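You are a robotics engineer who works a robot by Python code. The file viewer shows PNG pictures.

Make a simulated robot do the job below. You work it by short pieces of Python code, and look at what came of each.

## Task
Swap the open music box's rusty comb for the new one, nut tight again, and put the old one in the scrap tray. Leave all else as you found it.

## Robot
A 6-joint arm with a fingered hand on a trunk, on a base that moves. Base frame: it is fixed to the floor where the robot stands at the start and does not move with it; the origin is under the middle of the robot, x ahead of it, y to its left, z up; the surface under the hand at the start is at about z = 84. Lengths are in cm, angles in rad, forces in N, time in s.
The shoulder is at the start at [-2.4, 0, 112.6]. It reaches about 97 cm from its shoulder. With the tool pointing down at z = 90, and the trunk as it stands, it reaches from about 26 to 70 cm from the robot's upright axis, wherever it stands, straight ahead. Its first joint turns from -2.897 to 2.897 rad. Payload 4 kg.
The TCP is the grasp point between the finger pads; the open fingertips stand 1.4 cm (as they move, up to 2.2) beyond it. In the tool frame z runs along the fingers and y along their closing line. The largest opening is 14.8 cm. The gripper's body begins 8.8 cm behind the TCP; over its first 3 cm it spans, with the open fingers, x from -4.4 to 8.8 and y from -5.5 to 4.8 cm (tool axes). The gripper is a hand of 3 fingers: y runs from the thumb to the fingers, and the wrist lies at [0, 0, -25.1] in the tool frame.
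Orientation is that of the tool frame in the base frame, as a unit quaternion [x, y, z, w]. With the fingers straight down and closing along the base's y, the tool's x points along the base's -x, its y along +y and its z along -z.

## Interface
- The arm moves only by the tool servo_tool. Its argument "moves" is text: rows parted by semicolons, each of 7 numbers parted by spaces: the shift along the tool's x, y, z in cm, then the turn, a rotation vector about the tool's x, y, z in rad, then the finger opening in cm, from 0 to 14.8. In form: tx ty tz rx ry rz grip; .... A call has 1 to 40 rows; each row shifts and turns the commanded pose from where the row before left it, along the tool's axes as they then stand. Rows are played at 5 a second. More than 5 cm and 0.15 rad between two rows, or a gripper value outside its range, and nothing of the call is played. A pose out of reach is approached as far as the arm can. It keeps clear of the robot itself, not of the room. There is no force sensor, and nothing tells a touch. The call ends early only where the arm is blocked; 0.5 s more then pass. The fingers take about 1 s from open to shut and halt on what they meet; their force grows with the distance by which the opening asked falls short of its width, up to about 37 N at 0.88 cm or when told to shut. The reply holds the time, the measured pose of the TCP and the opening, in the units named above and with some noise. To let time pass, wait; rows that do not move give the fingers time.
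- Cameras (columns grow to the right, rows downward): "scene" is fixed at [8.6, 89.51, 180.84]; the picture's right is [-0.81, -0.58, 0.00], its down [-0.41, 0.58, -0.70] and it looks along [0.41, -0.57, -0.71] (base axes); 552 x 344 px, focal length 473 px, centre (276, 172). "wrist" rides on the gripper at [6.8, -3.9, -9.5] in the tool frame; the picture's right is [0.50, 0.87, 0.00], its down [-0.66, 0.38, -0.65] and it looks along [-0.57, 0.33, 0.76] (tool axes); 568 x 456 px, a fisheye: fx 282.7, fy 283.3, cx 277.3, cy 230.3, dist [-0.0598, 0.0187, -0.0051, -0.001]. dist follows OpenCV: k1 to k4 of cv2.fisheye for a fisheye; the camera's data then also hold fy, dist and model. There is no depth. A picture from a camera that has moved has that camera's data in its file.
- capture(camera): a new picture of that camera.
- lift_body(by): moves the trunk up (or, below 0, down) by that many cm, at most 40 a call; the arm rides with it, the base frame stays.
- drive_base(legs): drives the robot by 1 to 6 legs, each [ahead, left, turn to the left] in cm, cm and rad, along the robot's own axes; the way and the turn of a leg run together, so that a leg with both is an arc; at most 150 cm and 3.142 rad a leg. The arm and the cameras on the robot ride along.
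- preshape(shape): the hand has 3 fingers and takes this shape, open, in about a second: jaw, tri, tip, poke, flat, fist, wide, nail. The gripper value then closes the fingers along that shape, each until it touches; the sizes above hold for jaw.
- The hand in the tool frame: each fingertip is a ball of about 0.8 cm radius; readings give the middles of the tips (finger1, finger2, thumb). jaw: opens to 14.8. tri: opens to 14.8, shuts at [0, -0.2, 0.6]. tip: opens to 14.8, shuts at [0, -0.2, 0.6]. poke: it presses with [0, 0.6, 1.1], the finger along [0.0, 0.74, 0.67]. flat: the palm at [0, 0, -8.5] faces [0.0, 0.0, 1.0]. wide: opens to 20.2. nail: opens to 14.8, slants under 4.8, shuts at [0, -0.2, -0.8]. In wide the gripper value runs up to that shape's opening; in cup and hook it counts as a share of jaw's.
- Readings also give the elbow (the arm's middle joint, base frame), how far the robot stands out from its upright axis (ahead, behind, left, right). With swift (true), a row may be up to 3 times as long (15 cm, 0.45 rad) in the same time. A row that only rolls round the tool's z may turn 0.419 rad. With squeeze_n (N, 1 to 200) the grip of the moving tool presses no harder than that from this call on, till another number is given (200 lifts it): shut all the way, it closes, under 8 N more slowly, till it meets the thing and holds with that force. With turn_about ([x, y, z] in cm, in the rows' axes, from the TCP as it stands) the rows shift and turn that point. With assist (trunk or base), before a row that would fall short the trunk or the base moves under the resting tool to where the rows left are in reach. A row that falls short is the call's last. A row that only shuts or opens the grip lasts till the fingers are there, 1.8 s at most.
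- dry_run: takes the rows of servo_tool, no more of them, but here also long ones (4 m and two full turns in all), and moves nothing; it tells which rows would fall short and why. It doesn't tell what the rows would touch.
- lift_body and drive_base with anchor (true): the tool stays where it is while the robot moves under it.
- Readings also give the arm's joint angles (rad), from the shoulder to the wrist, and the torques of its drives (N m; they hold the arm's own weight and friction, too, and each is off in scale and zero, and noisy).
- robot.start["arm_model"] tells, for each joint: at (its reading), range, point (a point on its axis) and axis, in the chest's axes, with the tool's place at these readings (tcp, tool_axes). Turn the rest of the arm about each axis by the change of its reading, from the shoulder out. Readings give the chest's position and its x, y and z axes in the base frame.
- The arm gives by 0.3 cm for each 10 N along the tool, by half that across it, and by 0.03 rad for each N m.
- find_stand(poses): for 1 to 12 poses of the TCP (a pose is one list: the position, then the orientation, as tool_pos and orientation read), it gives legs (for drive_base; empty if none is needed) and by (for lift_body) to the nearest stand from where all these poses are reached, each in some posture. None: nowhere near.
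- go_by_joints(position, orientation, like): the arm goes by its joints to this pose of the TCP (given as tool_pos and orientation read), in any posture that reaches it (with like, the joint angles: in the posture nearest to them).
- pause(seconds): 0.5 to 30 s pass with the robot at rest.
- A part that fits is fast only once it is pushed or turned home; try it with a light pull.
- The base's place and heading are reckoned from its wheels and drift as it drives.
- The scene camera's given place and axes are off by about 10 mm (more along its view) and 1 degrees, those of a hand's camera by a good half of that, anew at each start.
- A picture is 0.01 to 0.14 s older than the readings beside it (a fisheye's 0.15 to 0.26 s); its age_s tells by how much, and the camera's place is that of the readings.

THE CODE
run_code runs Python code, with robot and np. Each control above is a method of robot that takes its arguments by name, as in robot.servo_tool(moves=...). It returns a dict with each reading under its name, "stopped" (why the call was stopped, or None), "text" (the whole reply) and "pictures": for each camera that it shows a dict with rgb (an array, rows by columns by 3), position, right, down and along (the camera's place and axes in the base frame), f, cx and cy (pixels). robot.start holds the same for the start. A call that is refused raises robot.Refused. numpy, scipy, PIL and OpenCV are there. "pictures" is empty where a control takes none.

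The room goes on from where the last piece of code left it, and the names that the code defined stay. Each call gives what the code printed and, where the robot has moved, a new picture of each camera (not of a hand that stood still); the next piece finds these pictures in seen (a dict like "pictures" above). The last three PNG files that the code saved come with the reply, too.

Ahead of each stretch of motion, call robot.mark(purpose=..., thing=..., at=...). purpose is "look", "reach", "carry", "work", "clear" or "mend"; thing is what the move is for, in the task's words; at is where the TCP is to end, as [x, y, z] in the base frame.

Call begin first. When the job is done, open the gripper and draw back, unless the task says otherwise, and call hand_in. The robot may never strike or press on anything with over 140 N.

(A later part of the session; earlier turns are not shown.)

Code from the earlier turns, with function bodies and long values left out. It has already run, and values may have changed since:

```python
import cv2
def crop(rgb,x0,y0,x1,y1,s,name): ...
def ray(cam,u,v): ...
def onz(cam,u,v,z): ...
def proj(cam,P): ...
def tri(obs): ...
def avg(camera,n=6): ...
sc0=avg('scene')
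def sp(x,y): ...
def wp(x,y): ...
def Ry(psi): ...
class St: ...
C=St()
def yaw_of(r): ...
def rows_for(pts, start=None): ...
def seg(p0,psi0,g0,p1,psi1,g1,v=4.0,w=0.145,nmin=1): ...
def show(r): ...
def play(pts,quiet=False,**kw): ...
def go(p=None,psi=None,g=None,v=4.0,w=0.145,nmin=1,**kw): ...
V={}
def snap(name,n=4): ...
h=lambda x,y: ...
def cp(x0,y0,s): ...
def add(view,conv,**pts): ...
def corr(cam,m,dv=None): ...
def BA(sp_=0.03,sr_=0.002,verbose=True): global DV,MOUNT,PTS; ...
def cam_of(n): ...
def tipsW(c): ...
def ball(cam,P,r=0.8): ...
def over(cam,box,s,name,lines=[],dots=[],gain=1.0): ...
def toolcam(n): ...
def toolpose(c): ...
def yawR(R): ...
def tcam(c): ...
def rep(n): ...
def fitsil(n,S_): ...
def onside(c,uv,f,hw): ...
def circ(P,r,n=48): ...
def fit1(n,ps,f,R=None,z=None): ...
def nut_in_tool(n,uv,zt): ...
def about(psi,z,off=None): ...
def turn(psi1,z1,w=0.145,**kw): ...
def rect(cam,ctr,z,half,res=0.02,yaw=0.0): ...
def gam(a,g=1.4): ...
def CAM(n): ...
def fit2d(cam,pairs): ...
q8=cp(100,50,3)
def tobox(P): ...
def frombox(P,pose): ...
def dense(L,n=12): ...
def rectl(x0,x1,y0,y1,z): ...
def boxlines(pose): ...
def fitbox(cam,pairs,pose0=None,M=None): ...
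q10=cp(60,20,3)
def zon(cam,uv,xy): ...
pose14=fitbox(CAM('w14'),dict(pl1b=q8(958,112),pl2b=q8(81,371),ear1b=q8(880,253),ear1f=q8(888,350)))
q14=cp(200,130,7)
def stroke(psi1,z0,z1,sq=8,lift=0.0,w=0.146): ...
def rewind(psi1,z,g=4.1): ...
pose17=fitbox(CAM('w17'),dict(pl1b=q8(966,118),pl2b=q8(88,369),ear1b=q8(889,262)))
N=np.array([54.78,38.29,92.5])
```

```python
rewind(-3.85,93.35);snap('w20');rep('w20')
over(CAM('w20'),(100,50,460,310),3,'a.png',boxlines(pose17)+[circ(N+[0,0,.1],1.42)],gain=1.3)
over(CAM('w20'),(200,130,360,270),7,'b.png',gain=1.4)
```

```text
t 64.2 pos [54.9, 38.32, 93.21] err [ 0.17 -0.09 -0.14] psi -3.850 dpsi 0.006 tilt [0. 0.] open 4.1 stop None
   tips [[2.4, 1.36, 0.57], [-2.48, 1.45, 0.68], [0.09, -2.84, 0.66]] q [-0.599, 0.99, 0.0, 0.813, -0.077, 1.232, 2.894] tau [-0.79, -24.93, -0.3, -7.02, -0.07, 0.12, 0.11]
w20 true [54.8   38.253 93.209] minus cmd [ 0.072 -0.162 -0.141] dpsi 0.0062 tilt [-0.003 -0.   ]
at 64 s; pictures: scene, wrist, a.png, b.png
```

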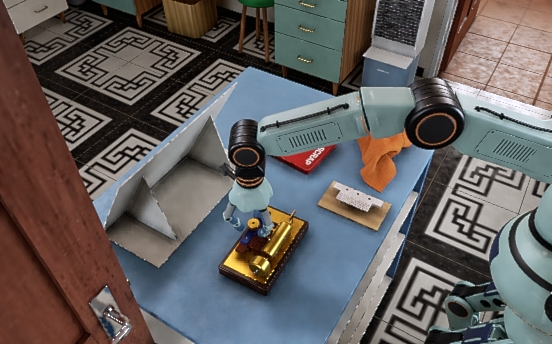

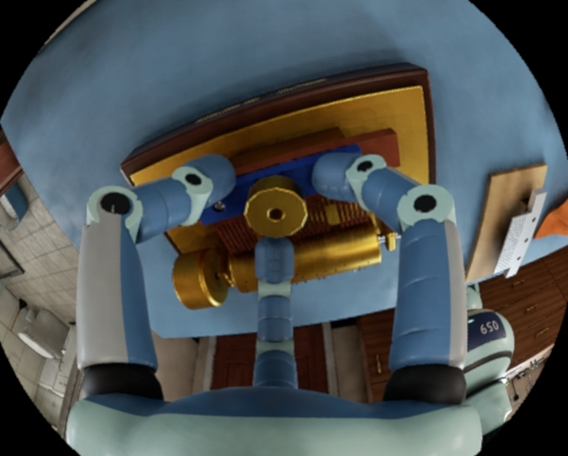

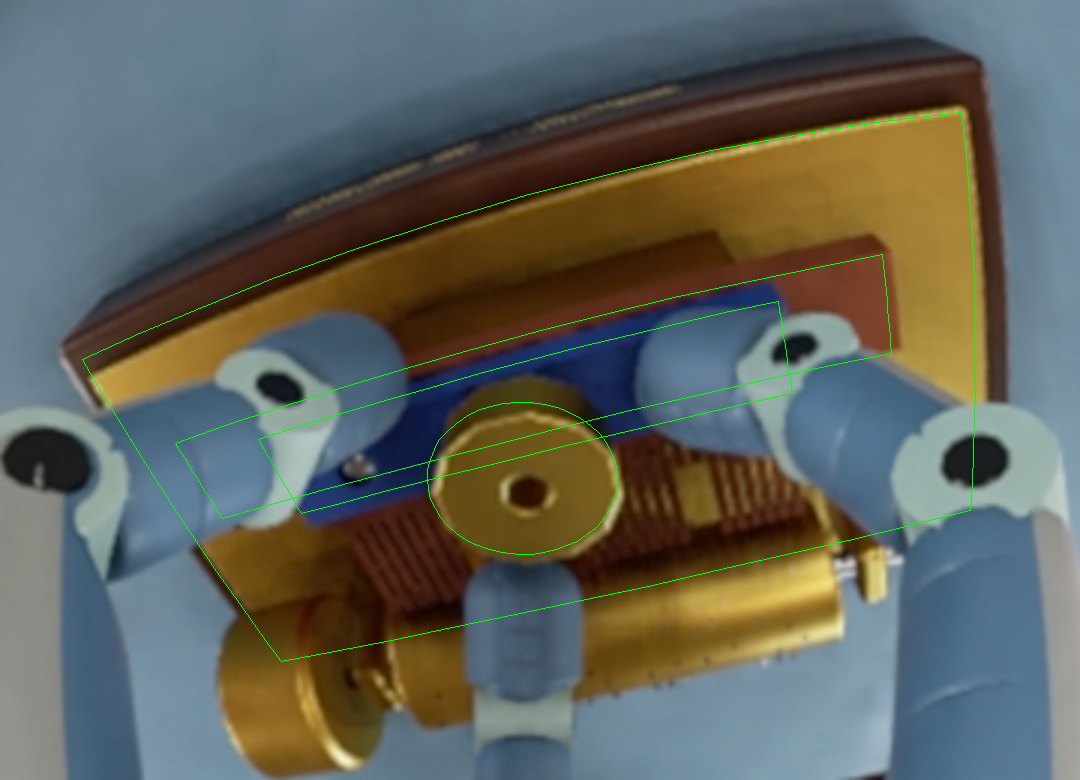

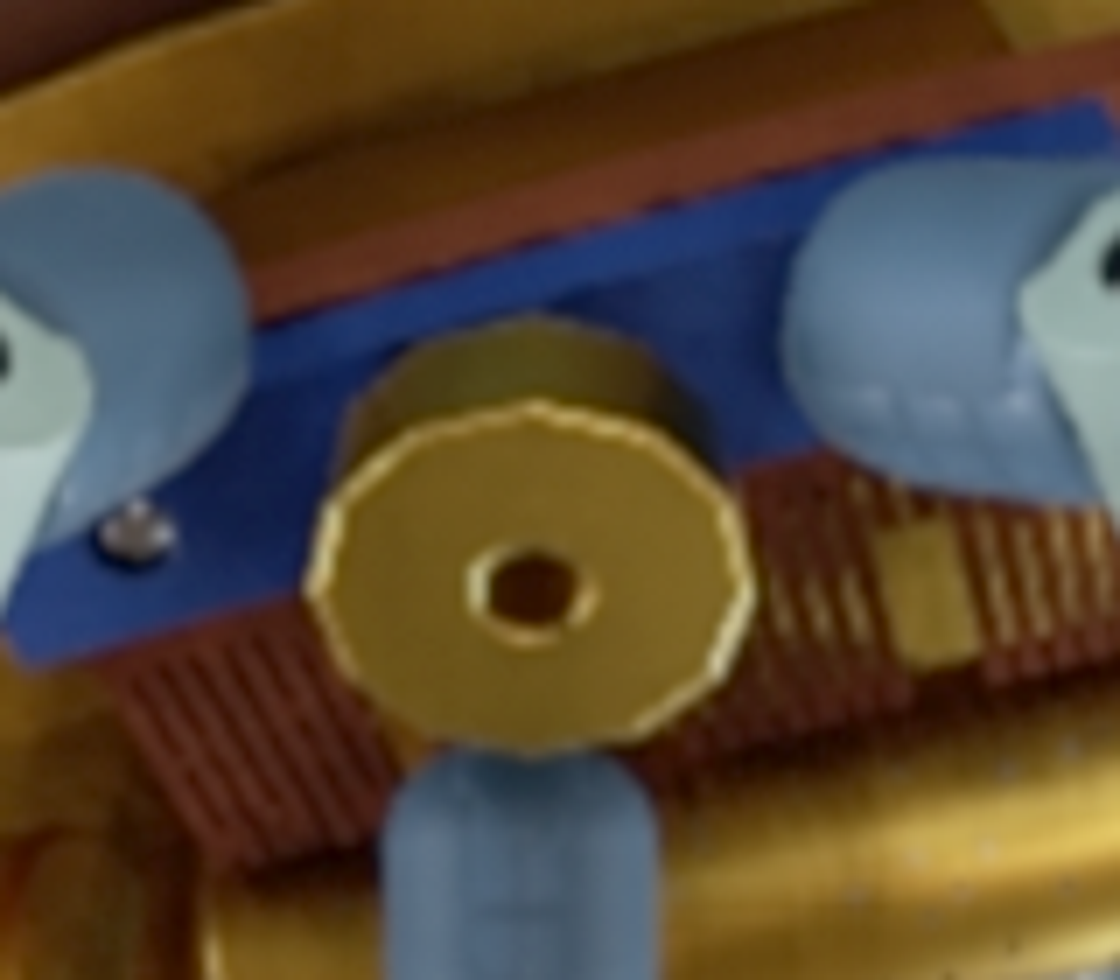

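```python
pose20=fitbox(CAM('w20'),dict(pl1b=q8(965,108),pl2b=q8(90,376),ear1b=q8(890,252),ear1f=q8(899,347)))
print(zon(CAM('w20'),q14(533,592),pose20[:2]))
N=np.array([54.74,38.25,92.6])
stroke(1.97,93.35,93.45);snap('w21');rep('w21')
go(C.p+[0,0,0.3],nmin=2);snap('w22');rep('w22')
over(CAM('w21'),(160,100,400,300),4,'a.png',gain=1.3)
over(CAM('w22'),(160,100,400,300),4,'b.png',gain=1.3)
```

```text
pose [54.647 38.193  0.142] res [ 0.  -0.5  0.9 -0.6 -0.6 -0.2  0.   0.8]
[54.653 38.226 92.697]
t 74.3 pos [54.93, 38.19, 93.35] err [ 0.24 -0.16 -0.1 ] psi 1.970 dpsi 0.011 tilt [-0.002  0.001] open 2.46 stop None
   tips [[1.69, 1.0, 0.53], [-1.69, 1.06, 0.48], [-0.05, -1.8, 0.54]] q [-0.599, 0.986, 0.0, 0.819, -0.075, 1.229, -2.932] tau [-1.73, -24.47, -0.1, -6.88, 0.03, 0.29, 0.06]
w21 true [54.921 38.134 93.178] minus cmd [ 0.227 -0.217 -0.272] dpsi 0.0112 tilt [-0.001  0.003]
t 74.9 pos [54.85, 38.17, 93.31] err [ 0.16 -0.18 -0.44] psi 1.970 dpsi 0.007 tilt [-0.003  0.002] open 2.45 stop None
   tips [[1.69, 1.0, 0.53], [-1.69, 1.06, 0.48], [-0.05, -1.8, 0.54]] q [-0.597, 0.986, 0.0, 0.817, -0.075, 1.23, -2.93] tau [-1.57, -27.73, -0.3, -8.57, -0.14, 0.35, 0.05]
w22 true [54.914 38.175 93.142] minus cmd [ 0.22  -0.176 -0.608] dpsi 0.0094 tilt [-0.001  0.001]
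at 75 s; pictures: scene, wrist, a.png, b.png
```

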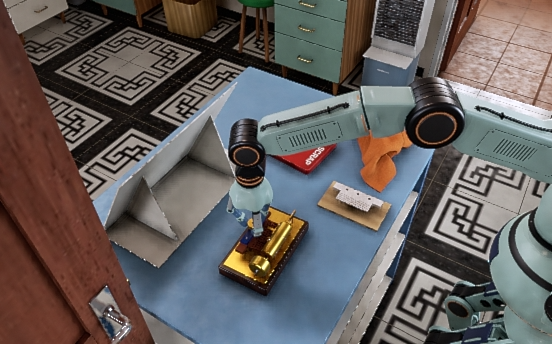

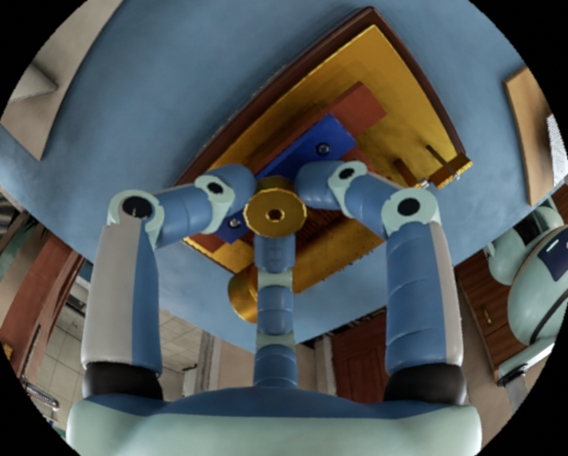

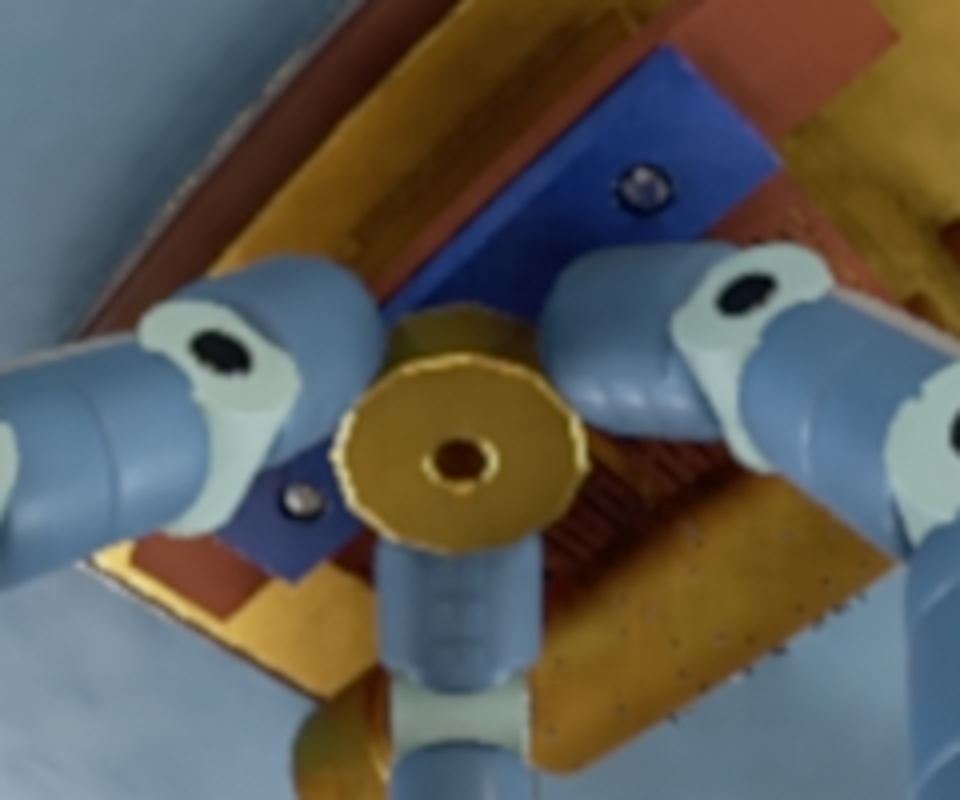

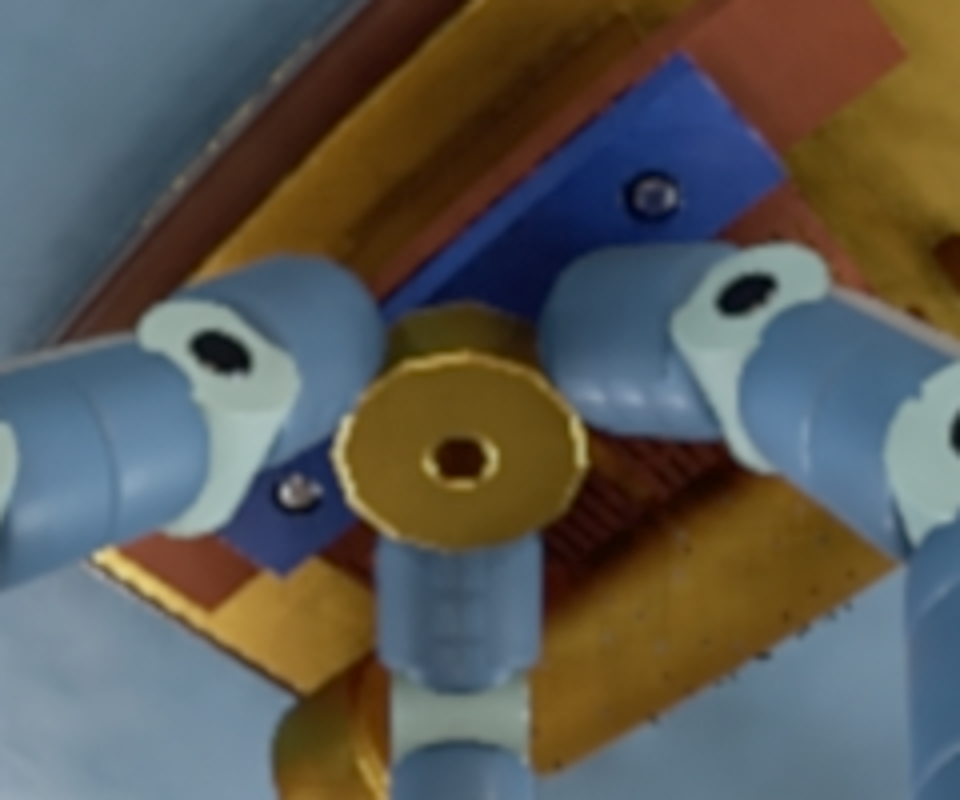

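```python
def blob(cam,uv,r=8,kind='dark'):
    # centre of a round dark spot, by its rim
    im=cam['rgb'].astype(np.float32);u,v=uv
    for it in range(4):
        x0,y0=int(round(u))-r-2,int(round(v))-r-2
        P=cv2.resize(im[y0:y0+2*r+5,x0:x0+2*r+5],None,fx=6,fy=6,interpolation=cv2.INTER_CUBIC)
        X,Y=np.meshgrid(x0+(np.arange(P.shape[1])+.5)/6-.5,y0+(np.arange(P.shape[0])+.5)/6-.5)
        d=np.hypot(X-u,Y-v)
        f=P[...,1] if kind=='dark' else (P[...,2]-P[...,0] if kind=='blue' else P.mean(2))
        bg=np.median(f[(d>r-1.5)&(d<r)]);lo=np.percentile(f[d<r],8)
        w=np.clip((bg-f)/(bg-lo),0,1);w=np.clip((w-0.35)/0.3,0,1)*(d<r)
        u,v=(w*X).sum()/w.sum(),(w*Y).sum()/w.sum()
    return np.array([u,v])
q4=cp(160,100,4)
for n,(a,b,c_) in dict(w12=(q10(655,589),q10(796,398),q10(527,626)),w13=(q10(653,587),q10(795,397),q10(526,624)),w15=(q10(644,577),q10(786,385),q10(520,615)),w16=(q10(644,576),q10(786,383),q10(519,612)),
   w18=(q4(464,454),q4(656,193),q4(298,498)),w19=(q4(464,453),q4(656,193),q4(298,496)),w21=(q4(459,460),q4(642,189),q4(301,501)),w22=(q4(459,458),q4(652,197),q4(297,494))).items():
    c=CAM(n);a=blob(c,a,9);b=blob(c,b,9,'blue');c_=blob(c,c_,8,'blue')
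    A=onz(c,*b,90.58);B=onz(c,*c_,90.58)
    print(n,(A+B)/2,'len %.2f yaw %.3f'%(np.linalg.norm(A-B),np.arctan2(*(B-A)[[1,0]])-np.pi/2),zon(c,a,((A+B)/2)[:2]))
```

```text
w12 [54.744 38.319 90.58 ] len 6.44 yaw 0.149 [54.722 38.29  92.365]
w13 [54.754 38.378 90.58 ] len 6.37 yaw 0.137 [54.732 38.349 92.354]
w15 [54.715 38.237 90.58 ] len 6.40 yaw 0.157 [54.703 38.221 92.469]
w16 [54.691 38.327 90.58 ] len 6.52 yaw 0.151 [54.674 38.305 92.516]
w18 [54.626 38.315 90.58 ] len 6.45 yaw 0.146 [54.607 38.292 92.587]
w19 [54.75  38.394 90.58 ] len 6.51 yaw 0.145 [54.733 38.372 92.618]
w21 [54.822 38.265 90.58 ] len 6.44 yaw 0.187 [54.799 38.235 92.669]
w22 [54.848 38.267 90.58 ] len 6.38 yaw 0.147 [54.828 38.241 92.662]
at 75 s; pictures: none, as the robot has not moved
```

```python
N=np.array([54.77,38.27,92.7])
go(C.p-[0,0,0.25],quiet=True)
rewind(-3.85,93.5);snap('w23');rep('w23')
over(CAM('w23'),(100,50,460,310),3,'a.png',boxlines(pose20)+[circ(N+[0,0,.05],1.42)],gain=1.3)
over(CAM('w23'),(200,130,360,270),7,'b.png',gain=1.4)
```

```text
t 79.9 pos [54.93, 38.17, 93.17] err [ 0.21 -0.22 -0.33] psi -3.850 dpsi 0.006 tilt [-0.001  0.003] open 4.17 stop None
   tips [[2.46, 1.43, 0.64], [-2.5, 1.31, 0.62], [0.06, -2.82, 0.57]] q [-0.597, 0.988, 0.0, 0.815, -0.075, 1.232, 2.894] tau [-1.09, -25.44, -0.3, -6.81, -0.16, 0.19, -0.01]
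w23 true [54.952 38.086 93.203] minus cmd [ 0.234 -0.309 -0.297] dpsi 0.0039 tilt [-0.003  0.001]
at 80 s; pictures: scene, wrist, a.png, b.png
```

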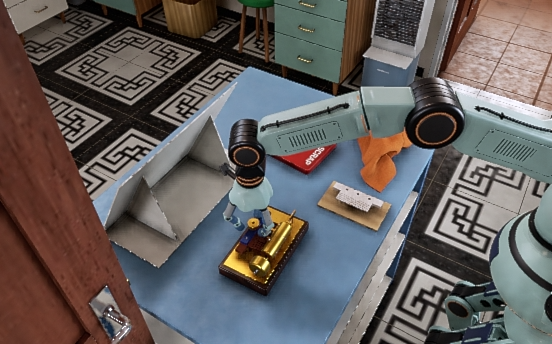

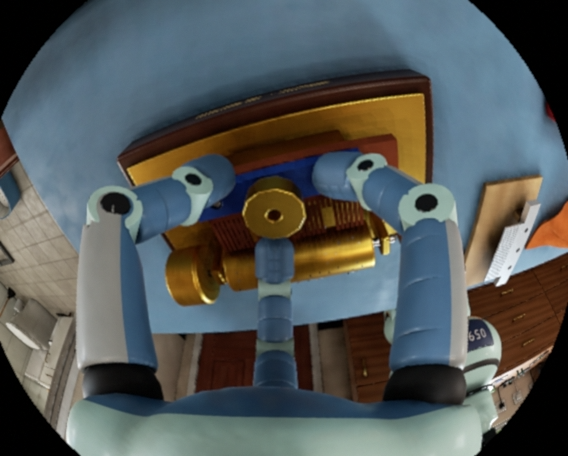

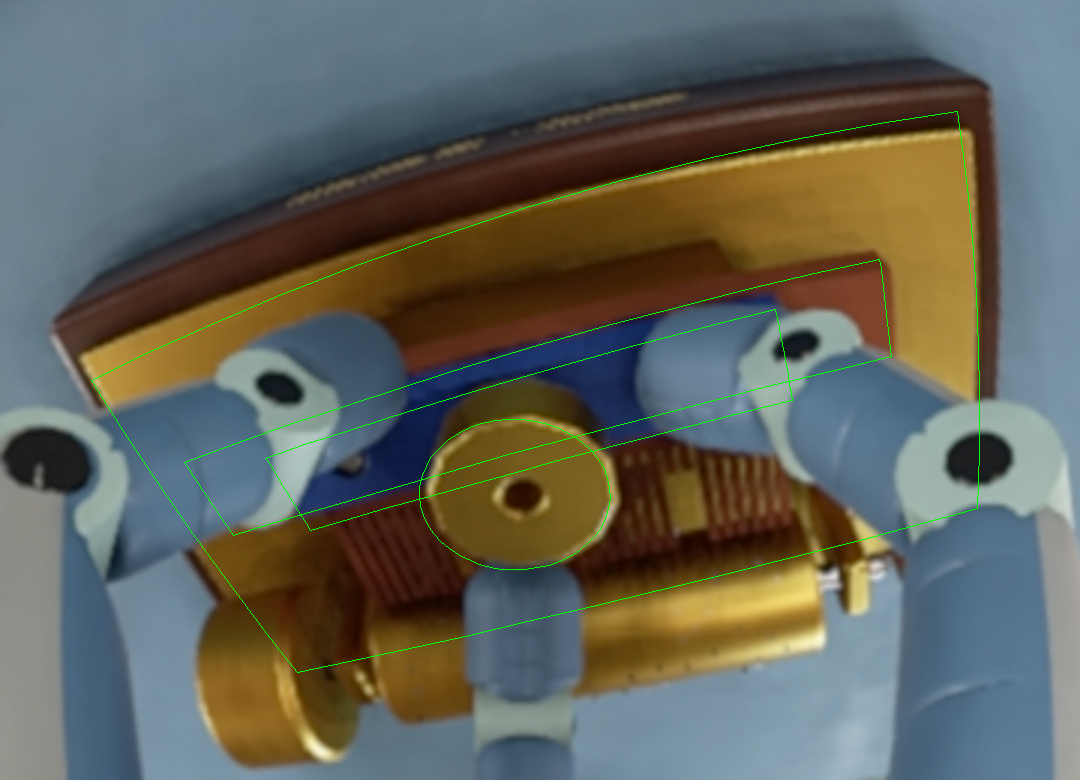

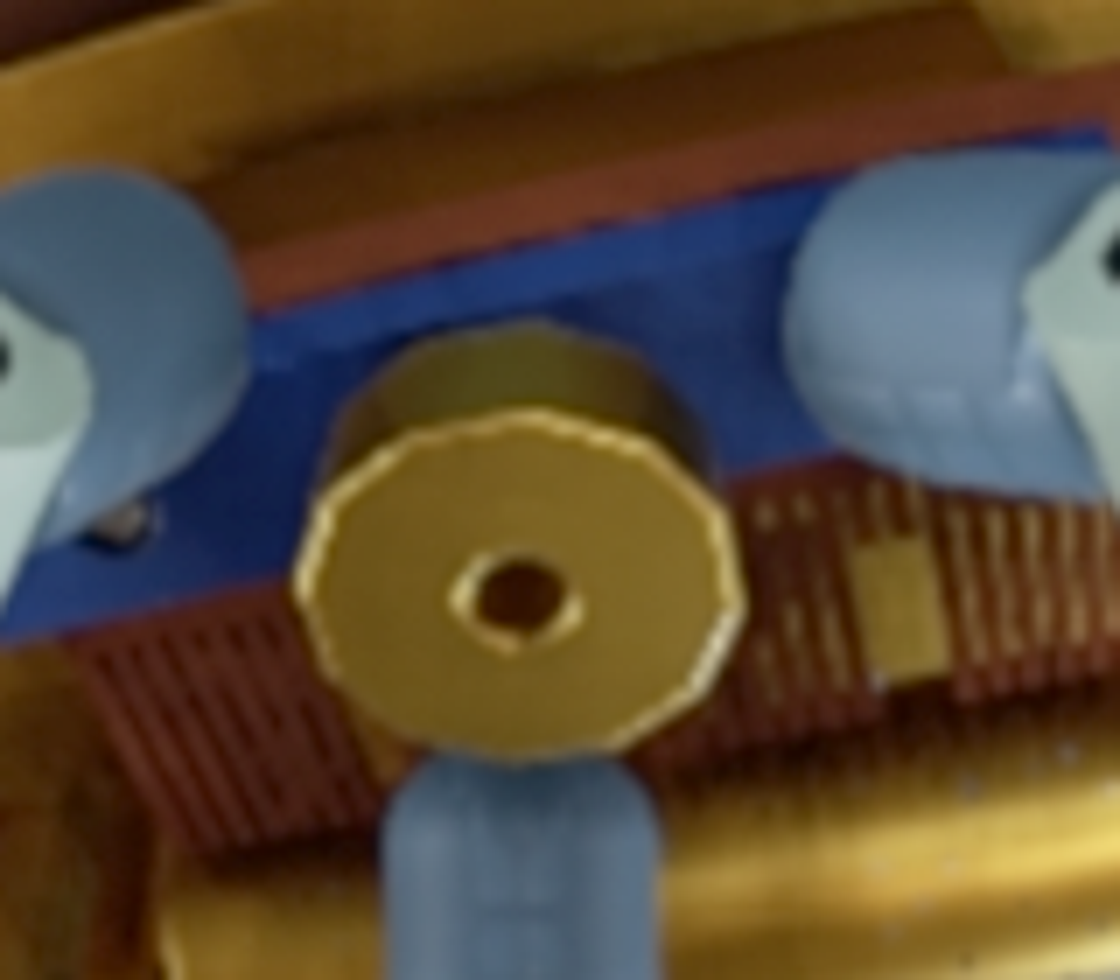

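```python
def hold(pts,n=1): return pts+[pts[-1]]*n
C.p=np.array([54.94,38.13,93.19]);BIAS=np.zeros(3)
o=nut_in_tool('w23',q14(521,598),0.45);print(o,C.p+Ry(C.psi).apply(o))
N=np.array([54.8,38.25,92.74])
stroke(1.97,93.4,93.5);
play(hold(seg(C.p,C.psi,0,C.p+[0,0,0.3],C.psi,0,nmin=2)));snap('w24');rep('w24')
over(CAM('w24'),(160,100,400,300),4,'a.png',gain=1.3)
```

```text
[-0.131  0.049  0.45 ] [54.809 38.178 92.74 ]
t 89.7 pos [54.81, 38.33, 93.54] err [-0.04  0.08  0.04] psi 1.970 dpsi 0.014 tilt [-0.001 -0.004] open 2.33 stop None
   tips [[1.68, 0.93, 0.63], [-1.56, 0.87, 0.54], [0.06, -1.83, 0.5]] q [-0.602, 0.99, 0.0, 0.806, -0.082, 1.243, -2.929] tau [-1.17, -25.27, -0.33, -6.79, -0.13, -0.31, 0.0]
t 90.3 pos [54.82, 38.37, 93.55] err [-0.03  0.12 -0.25] psi 1.970 dpsi 0.012 tilt [-0.001 -0.004] open 2.33 stop None
   tips [[1.68, 0.93, 0.63], [-1.56, 0.87, 0.54], [0.06, -1.83, 0.5]] q [-0.602, 0.986, 0.0, 0.81, -0.082, 1.241, -2.925] tau [-1.48, -27.73, -0.49, -8.45, -0.21, -0.12, 0.08]
w24 true [54.803 38.382 93.513] minus cmd [-0.051  0.131 -0.287] dpsi 0.0096 tilt [-0.002 -0.005]
at 90 s; pictures: scene, wrist, a.png
```

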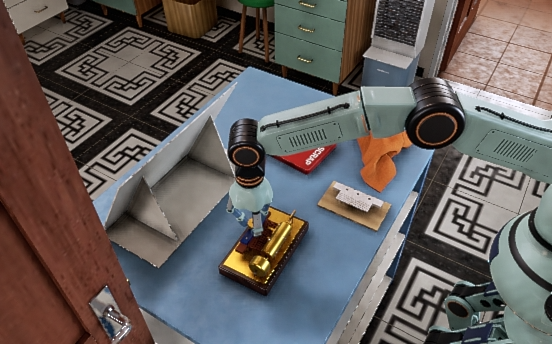

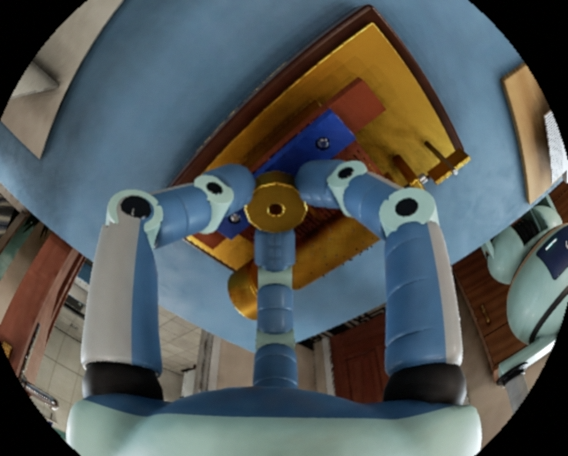

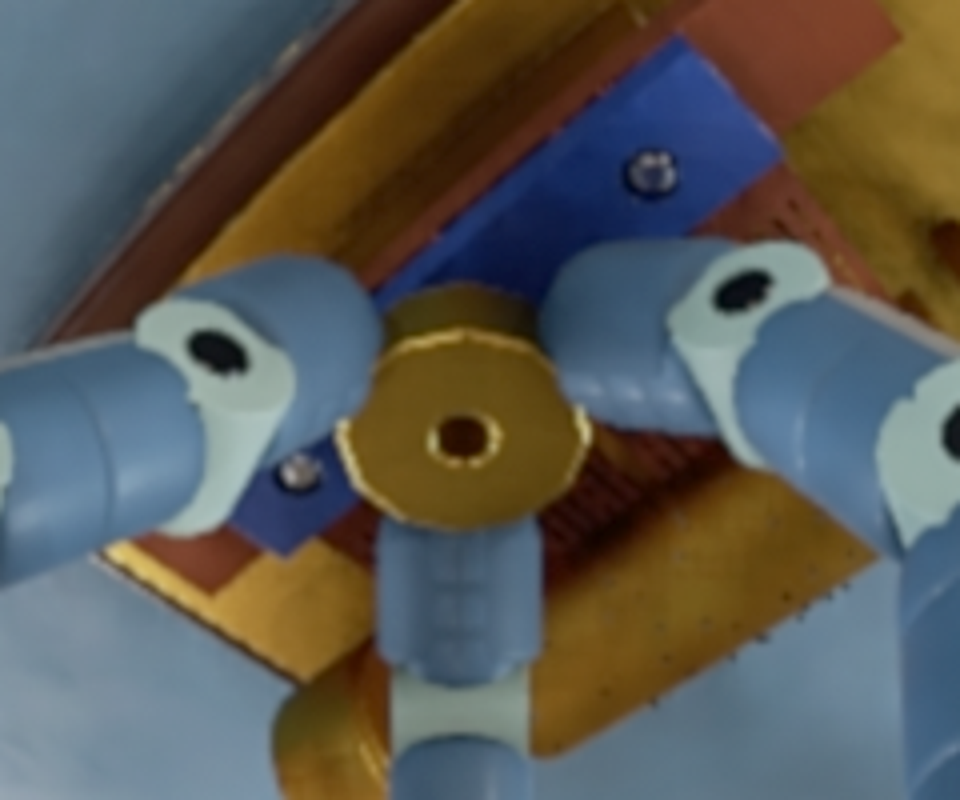

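```python
def rise(n,a,b,c_):
    c=CAM(n);a=blob(c,a,9);b=blob(c,b,9,'blue');c_=blob(c,c_,8,'blue')
    A=onz(c,*b,90.58);B=onz(c,*c_,90.58)
    print(n,(A+B)/2,'len %.2f yaw %.3f'%(np.linalg.norm(A-B),np.arctan2(*(B-A)[[1,0]])-np.pi/2),zon(c,a,((A+B)/2)[:2]))
rise('w24',q4(464,437),q4(651,174),q4(297,473))
sc2=avg('scene')
crop(np.hstack([sc0['rgb'][205:255,230:280],sc2['rgb'][205:255,230:280]]),0,0,100,50,12,'b.png')
```

```text
w24 [54.802 38.388 90.58 ] len 6.45 yaw 0.147 [54.783 38.361 92.771]
at 90 s; pictures: b.png
```

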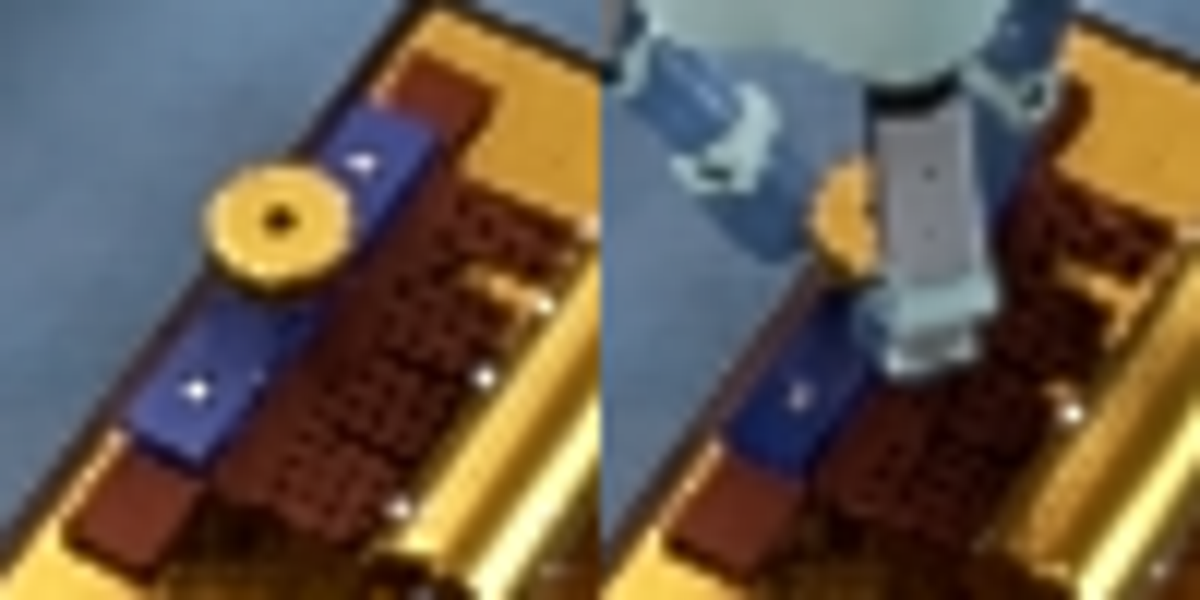

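```python
def est(n):
    c=V[n];return (toolpose(c)[0]+c['tp'])/2
NZ=92.80;CNT=5
def cycle():
    global NZ,CNT,N
    CNT+=1
    p=C.p.copy();p[2]-=0.2
    pts=[(p,C.psi,0.0),(p,C.psi,4.1)]+seg(p,C.psi,4.1,p,-3.85,4.1,w=0.415)
    play(hold(pts),quiet=True);n='r%d'%CNT;snap(n,2);t=est(n);print('free: est-cmd',t-C.p)
    C.p=C.p+0.7*(t-C.p)
    uv=blob(V[n],(275,211),12);uv=blob(V[n],uv,9);o=nut_in_tool(n,uv,C.p[2]-NZ);print('nut px',uv,'in tool',o)
    assert np.hypot(o[0],o[1])<0.45
    nn=C.p+Ry(C.psi).apply(o);N=np.r_[0.5*(nn[:2]+N[:2]),NZ]
    p=np.array([N[0],N[1],NZ+0.68])
    play([(p,C.psi,3.4),(p,C.psi,0.0)],quiet=True,squeeze_n=8)
    pts=seg(p,C.psi,0,p,1.6,0,w=0.3)+seg(p,1.6,0,p+[0,0,0.42],1.97,0,w=0.125)
    r=play(hold(pts));NZ+=0.095
    n='e%d'%CNT;snap(n,3);rep(n)
    over(CAM(n),(160,100,400,300),4,'a.png',gain=1.3)
    return r
N=np.array([54.8,38.3,NZ])
r=cycle()
```

```text
free: est-cmd [-0.072  0.117 -0.114]
nut px [276.887 209.493] in tool [0.022 0.109 0.72 ]
t 101.4 pos [54.75, 38.24, 94.0] err [-0.02 -0.03  0.1 ] psi 1.970 dpsi 0.009 tilt [-0.002  0.004] open 2.45 stop None
   tips [[1.81, 0.98, 0.45], [-1.46, 0.85, 0.56], [-0.03, -1.73, 0.47]] q [-0.602, 0.977, 0.0, 0.815, -0.077, 1.239, -2.929] tau [-1.47, -25.42, -0.48, -7.06, -0.15, 0.06, 0.09]
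e6 true [54.712 38.418 93.894] minus cmd [-0.063  0.15  -0.006] dpsi 0.0102 tilt [-0.001  0.001]
at 101 s; pictures: scene, wrist, a.png
```

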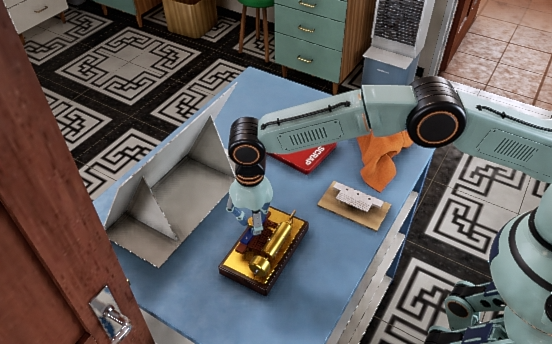

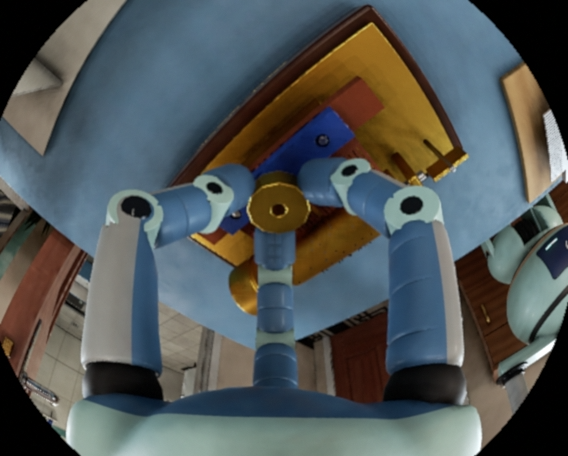

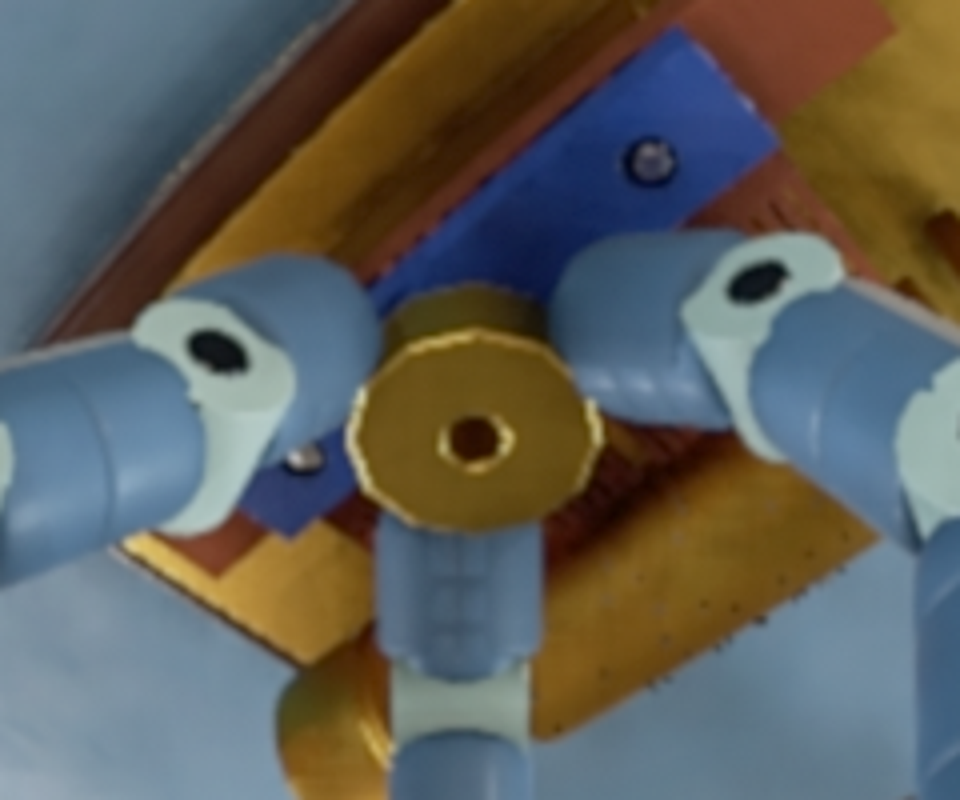

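```python
robot.mark(purpose='carry',thing='nut',at=[57,20,86])
play(hold(seg(C.p,C.psi,0,C.p+[0,0,2.6],C.psi,0,v=0.9)));snap('n1');rep('n1')
over(CAM('n1'),(160,80,400,280),5,'a.png',gain=1.3)
pts=seg(C.p,C.psi,0,(56,27,96),1.72,0,v=3)+seg((56,27,96),1.72,0,(57,21,92),1.58,0,v=3)+seg((57,21,92),1.58,0,(57,20,87.2),1.55,0,v=2)
play(hold(pts));snap('n2');rep('n2')
crop(V['n2']['rgb'],0,0,568,456,2,'b.png')
```

```text
t 102.6 pos [54.74, 38.44, 96.54] err [-0.03  0.17  0.04] psi 1.970 dpsi 0.007 tilt [-0.001  0.006] open 2.33 stop None
   tips [[1.75, 1.03, 0.51], [-1.46, 0.83, 0.66], [-0.01, -1.84, 0.57]] q [-0.604, 0.949, 0.0, 0.794, -0.075, 1.286, -2.927] tau [-1.39, -24.96, -0.01, -7.56, -0.14, 0.18, 0.01]
n1 true [54.684 38.287 96.422] minus cmd [-0.091  0.019 -0.078] dpsi 0.0071 tilt [0.001 0.004]
t 105.0 pos [57.2, 20.08, 87.33] err [0.2  0.08 0.13] psi 1.550 dpsi 0.009 tilt [ 0.001 -0.001] open 2.32 stop None
   tips [[1.75, 1.03, 0.51], [-1.52, 0.93, 0.56], [-0.01, -1.84, 0.57]] q [-0.33, 0.853, 0.0, 1.248, -0.056, 0.916, -2.772] tau [-0.05, -24.25, -0.7, -6.03, -0.31, 0.07, 0.04]
n2 true [57.145 20.002 87.286] minus cmd [0.145 0.002 0.086] dpsi 0.0116 tilt [ 0.    -0.002]
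at 105 s; pictures: scene, wrist, a.png, b.png
```

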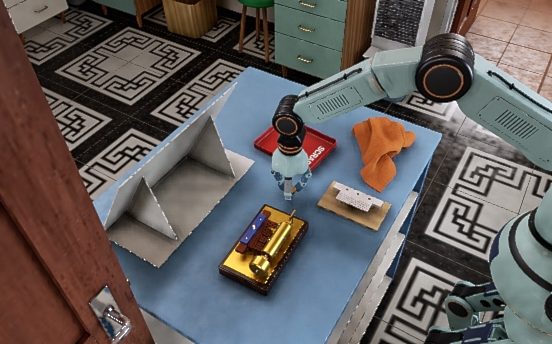

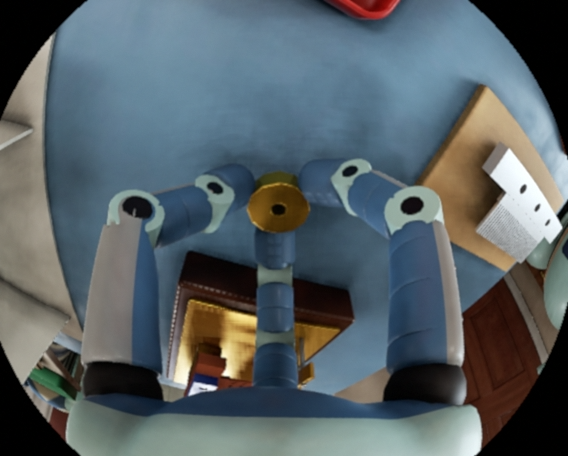

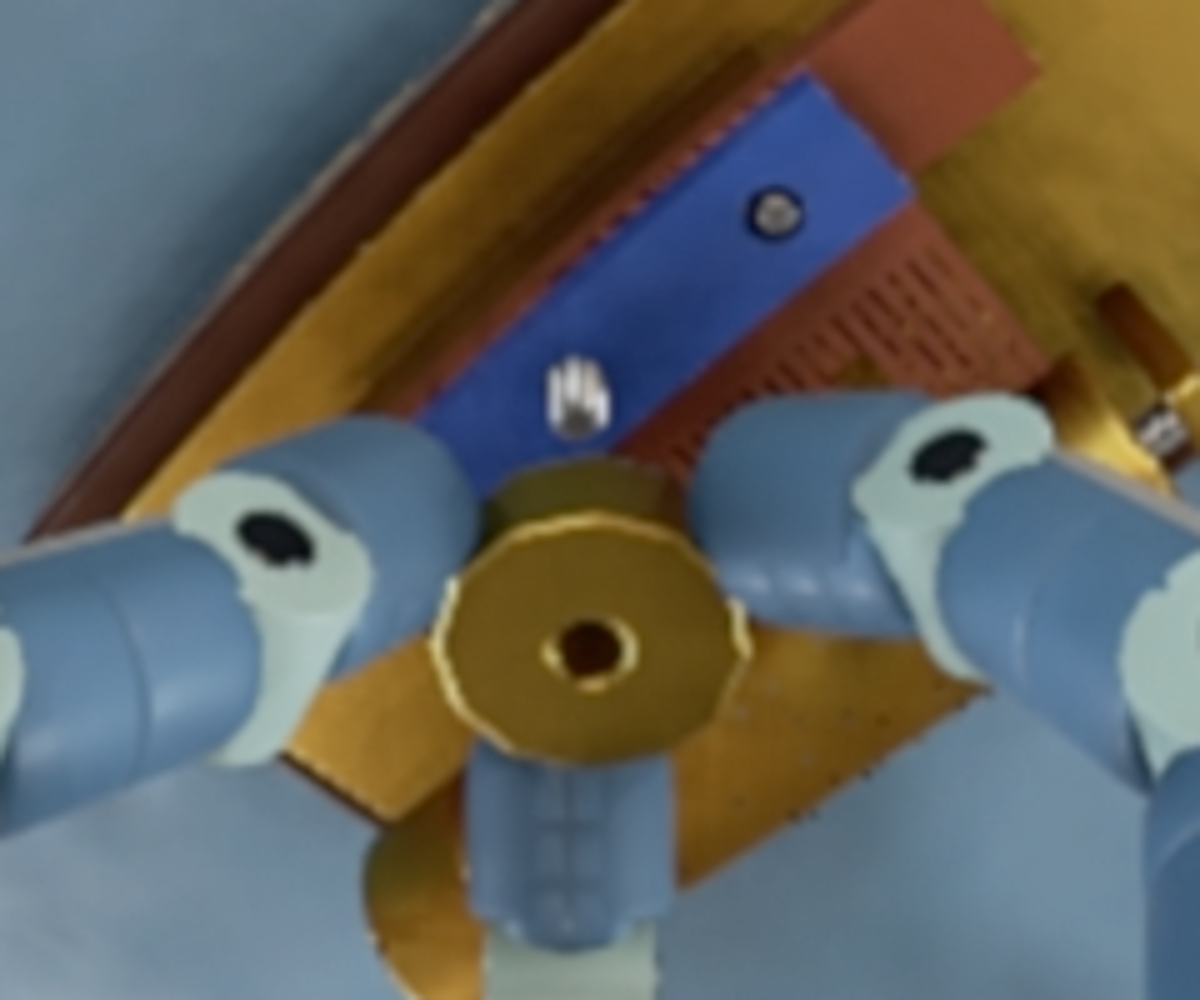

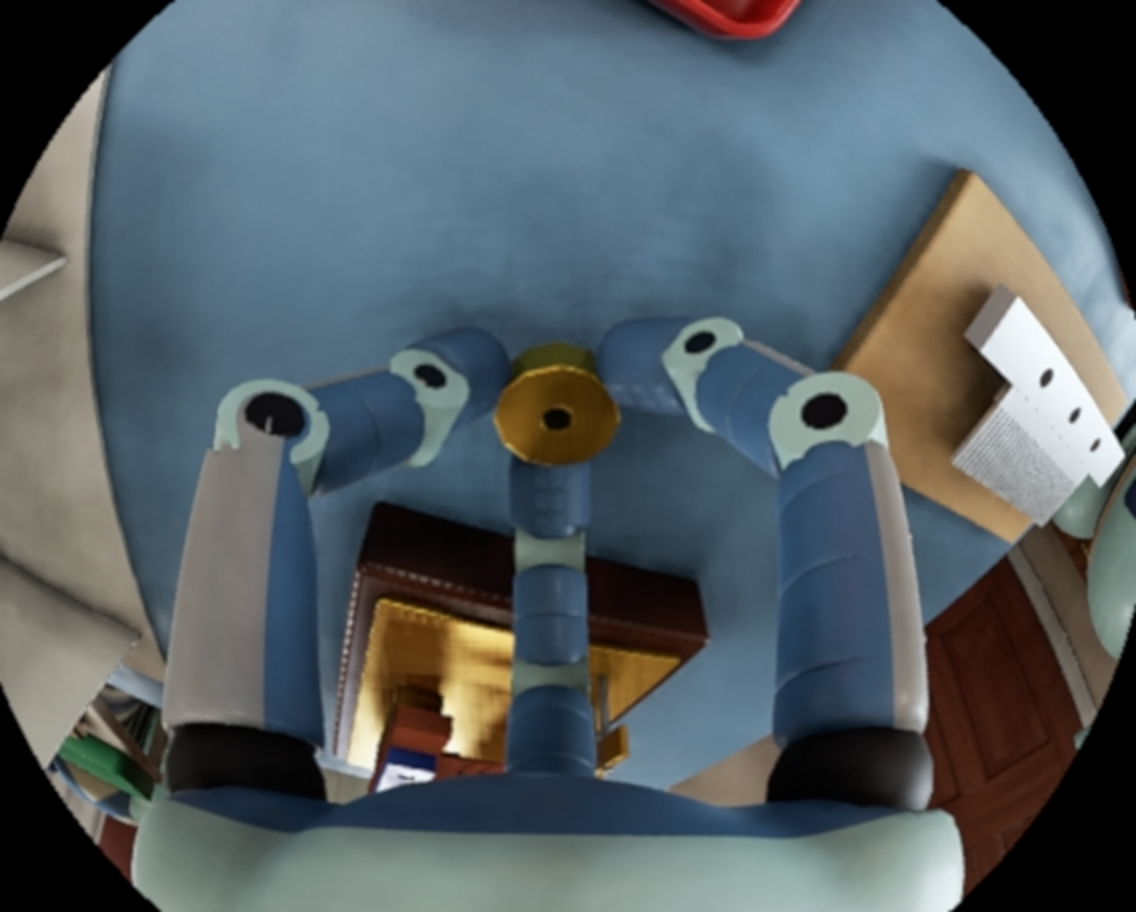

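```python
c=CAM('n2')
crop(gam(c['rgb']),400,70,568,290,6,'a.png');crop(gam(c['rgb'],1.7),160,235,380,395,6,'b.png')
```

```text
at 105 s; pictures: a.png, b.png
```

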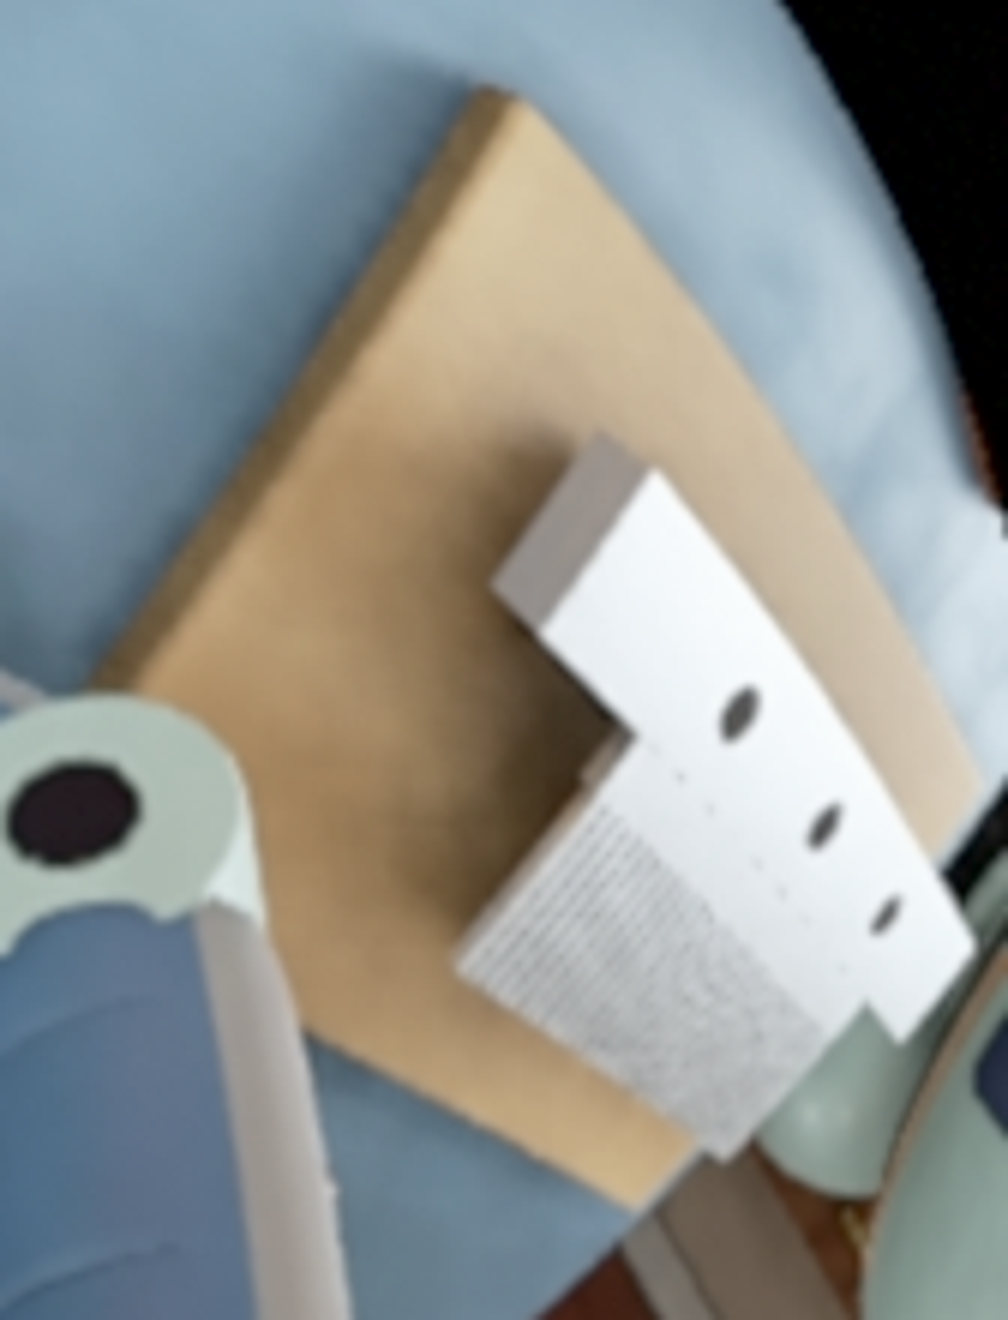

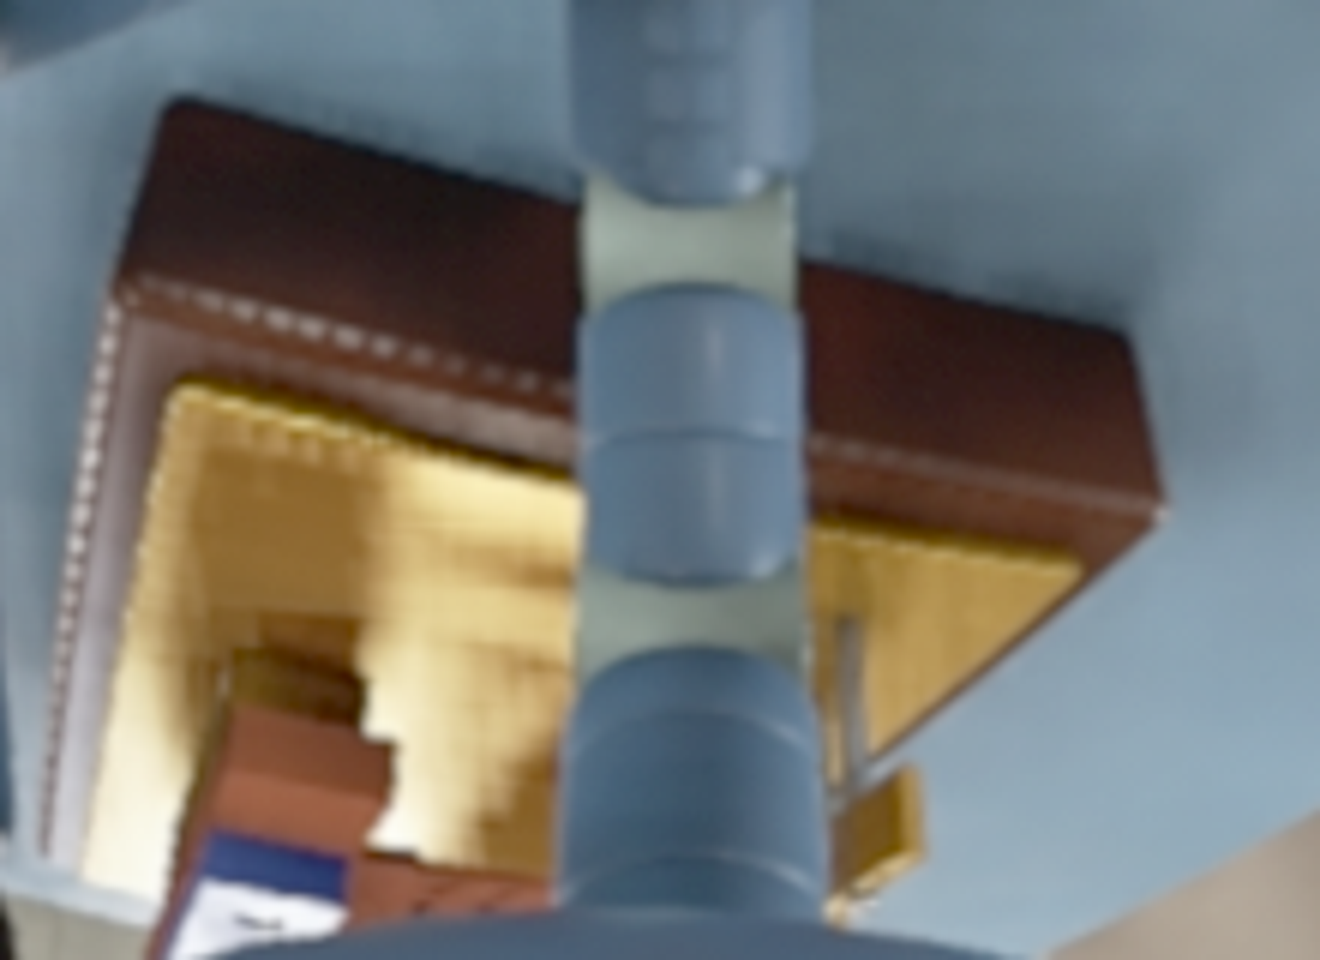

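```python
qa=cp(400,70,6);qb=cp(160,235,6)
for nm,k,top,bot,z in [('board','b1',(522,101),(482,86),84.0),('ear b','ne1b',(654,468),(602,432),86.5),('ear f','ne1f',(538,632),(491,583),86.5),('root',None,(637,736),(620,720),86.5)]:
    P=onz(c,*qa(*top),z);print(nm,P,PTS.get(k),'bottom',zon(c,qa(*bot),P[:2]))
P=onz(c,*qb(115,285),86.55);print('box',P,zon(c,qb(170,95),P[:2]))
P=onz(c,*qb(1165,505),86.55);print('box',P,zon(c,qb(1130,335),P[:2]))
print([onz(c,*qa(*u),86.5) for u in [(740,714),(825,827),(886,915),(457,968),(722,1162),(975,948),(902,1044),(868,1005),(603,803)]])
qn=cp(160,80,5);c1=CAM('n1')
A=onz(c1,*qn(774,213),90.58);print(A)
S0=A+3.2*np.array([-np.sin(0.145),np.cos(0.145),0]);print('stud',S0,zon(c1,qn(577,416),S0[:2]),onz(c1,*qn(578,375),90.58))
```

```text
board [50.468  8.383 84.   ] [50.431  8.368 84.041] bottom [50.452  8.418 83.353]
ear b [48.772 10.367 86.5  ] [48.454 10.299 86.589] bottom [48.761 10.411 85.715]
ear f [48.604 12.335 86.5  ] [48.241 12.354 86.633] bottom [48.606 12.321 85.667]
root [46.338 12.128 86.5  ] None bottom [46.336 12.148 86.202]
box [59.592 27.629 86.55 ] [59.595 27.629 83.799]
box [47.437 25.681 86.55 ] [47.456 25.701 83.919]
[array([45.117, 10.954, 86.5  ]), array([41.967, 10.627, 86.5  ]), array([38.871, 10.3  , 86.5  ]), array([45.895, 15.252, 86.5  ]), array([37.129, 14.389, 86.5  ]), array([35.395,  8.942, 86.5  ]), array([35.095, 10.861, 86.5  ]), array([37.231, 11.154, 86.5  ]), array([46.007, 12.87 , 86.5  ])]
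[55.251 35.098 90.58 ]
stud [54.789 38.264 90.58 ] [54.768 38.237 91.403] [54.871 38.153 90.58 ]
at 105 s; pictures: none, as the robot has not moved
```

```python
r=play(hold(seg(C.p,C.psi,0,(57,20,86.2),C.psi,0,v=0.6)+seg((57,20,86.2),C.psi,0,(57,20,85.8),C.psi,0,v=0.2)));snap('n3');rep('n3')
over(CAM('n3'),(160,100,400,300),4,'a.png',gain=1.3)
```

```text
t 106.1 pos [57.19, 20.14, 85.79] err [ 0.19  0.14 -0.01] psi 1.550 dpsi 0.009 tilt [ 0.001 -0.001] open 2.32 stop None
   tips [[1.75, 1.03, 0.51], [-1.52, 0.93, 0.56], [-0.01, -1.84, 0.57]] q [-0.328, 0.874, 0.0, 1.251, -0.058, 0.892, -2.77] tau [-0.53, -24.14, -0.26, -5.8, -0.14, 0.1, 0.01]
n3 true [57.151 20.042 85.781] minus cmd [ 0.151  0.042 -0.019] dpsi 0.0104 tilt [ 0.    -0.001]
at 106 s; pictures: scene, wrist, a.png
```

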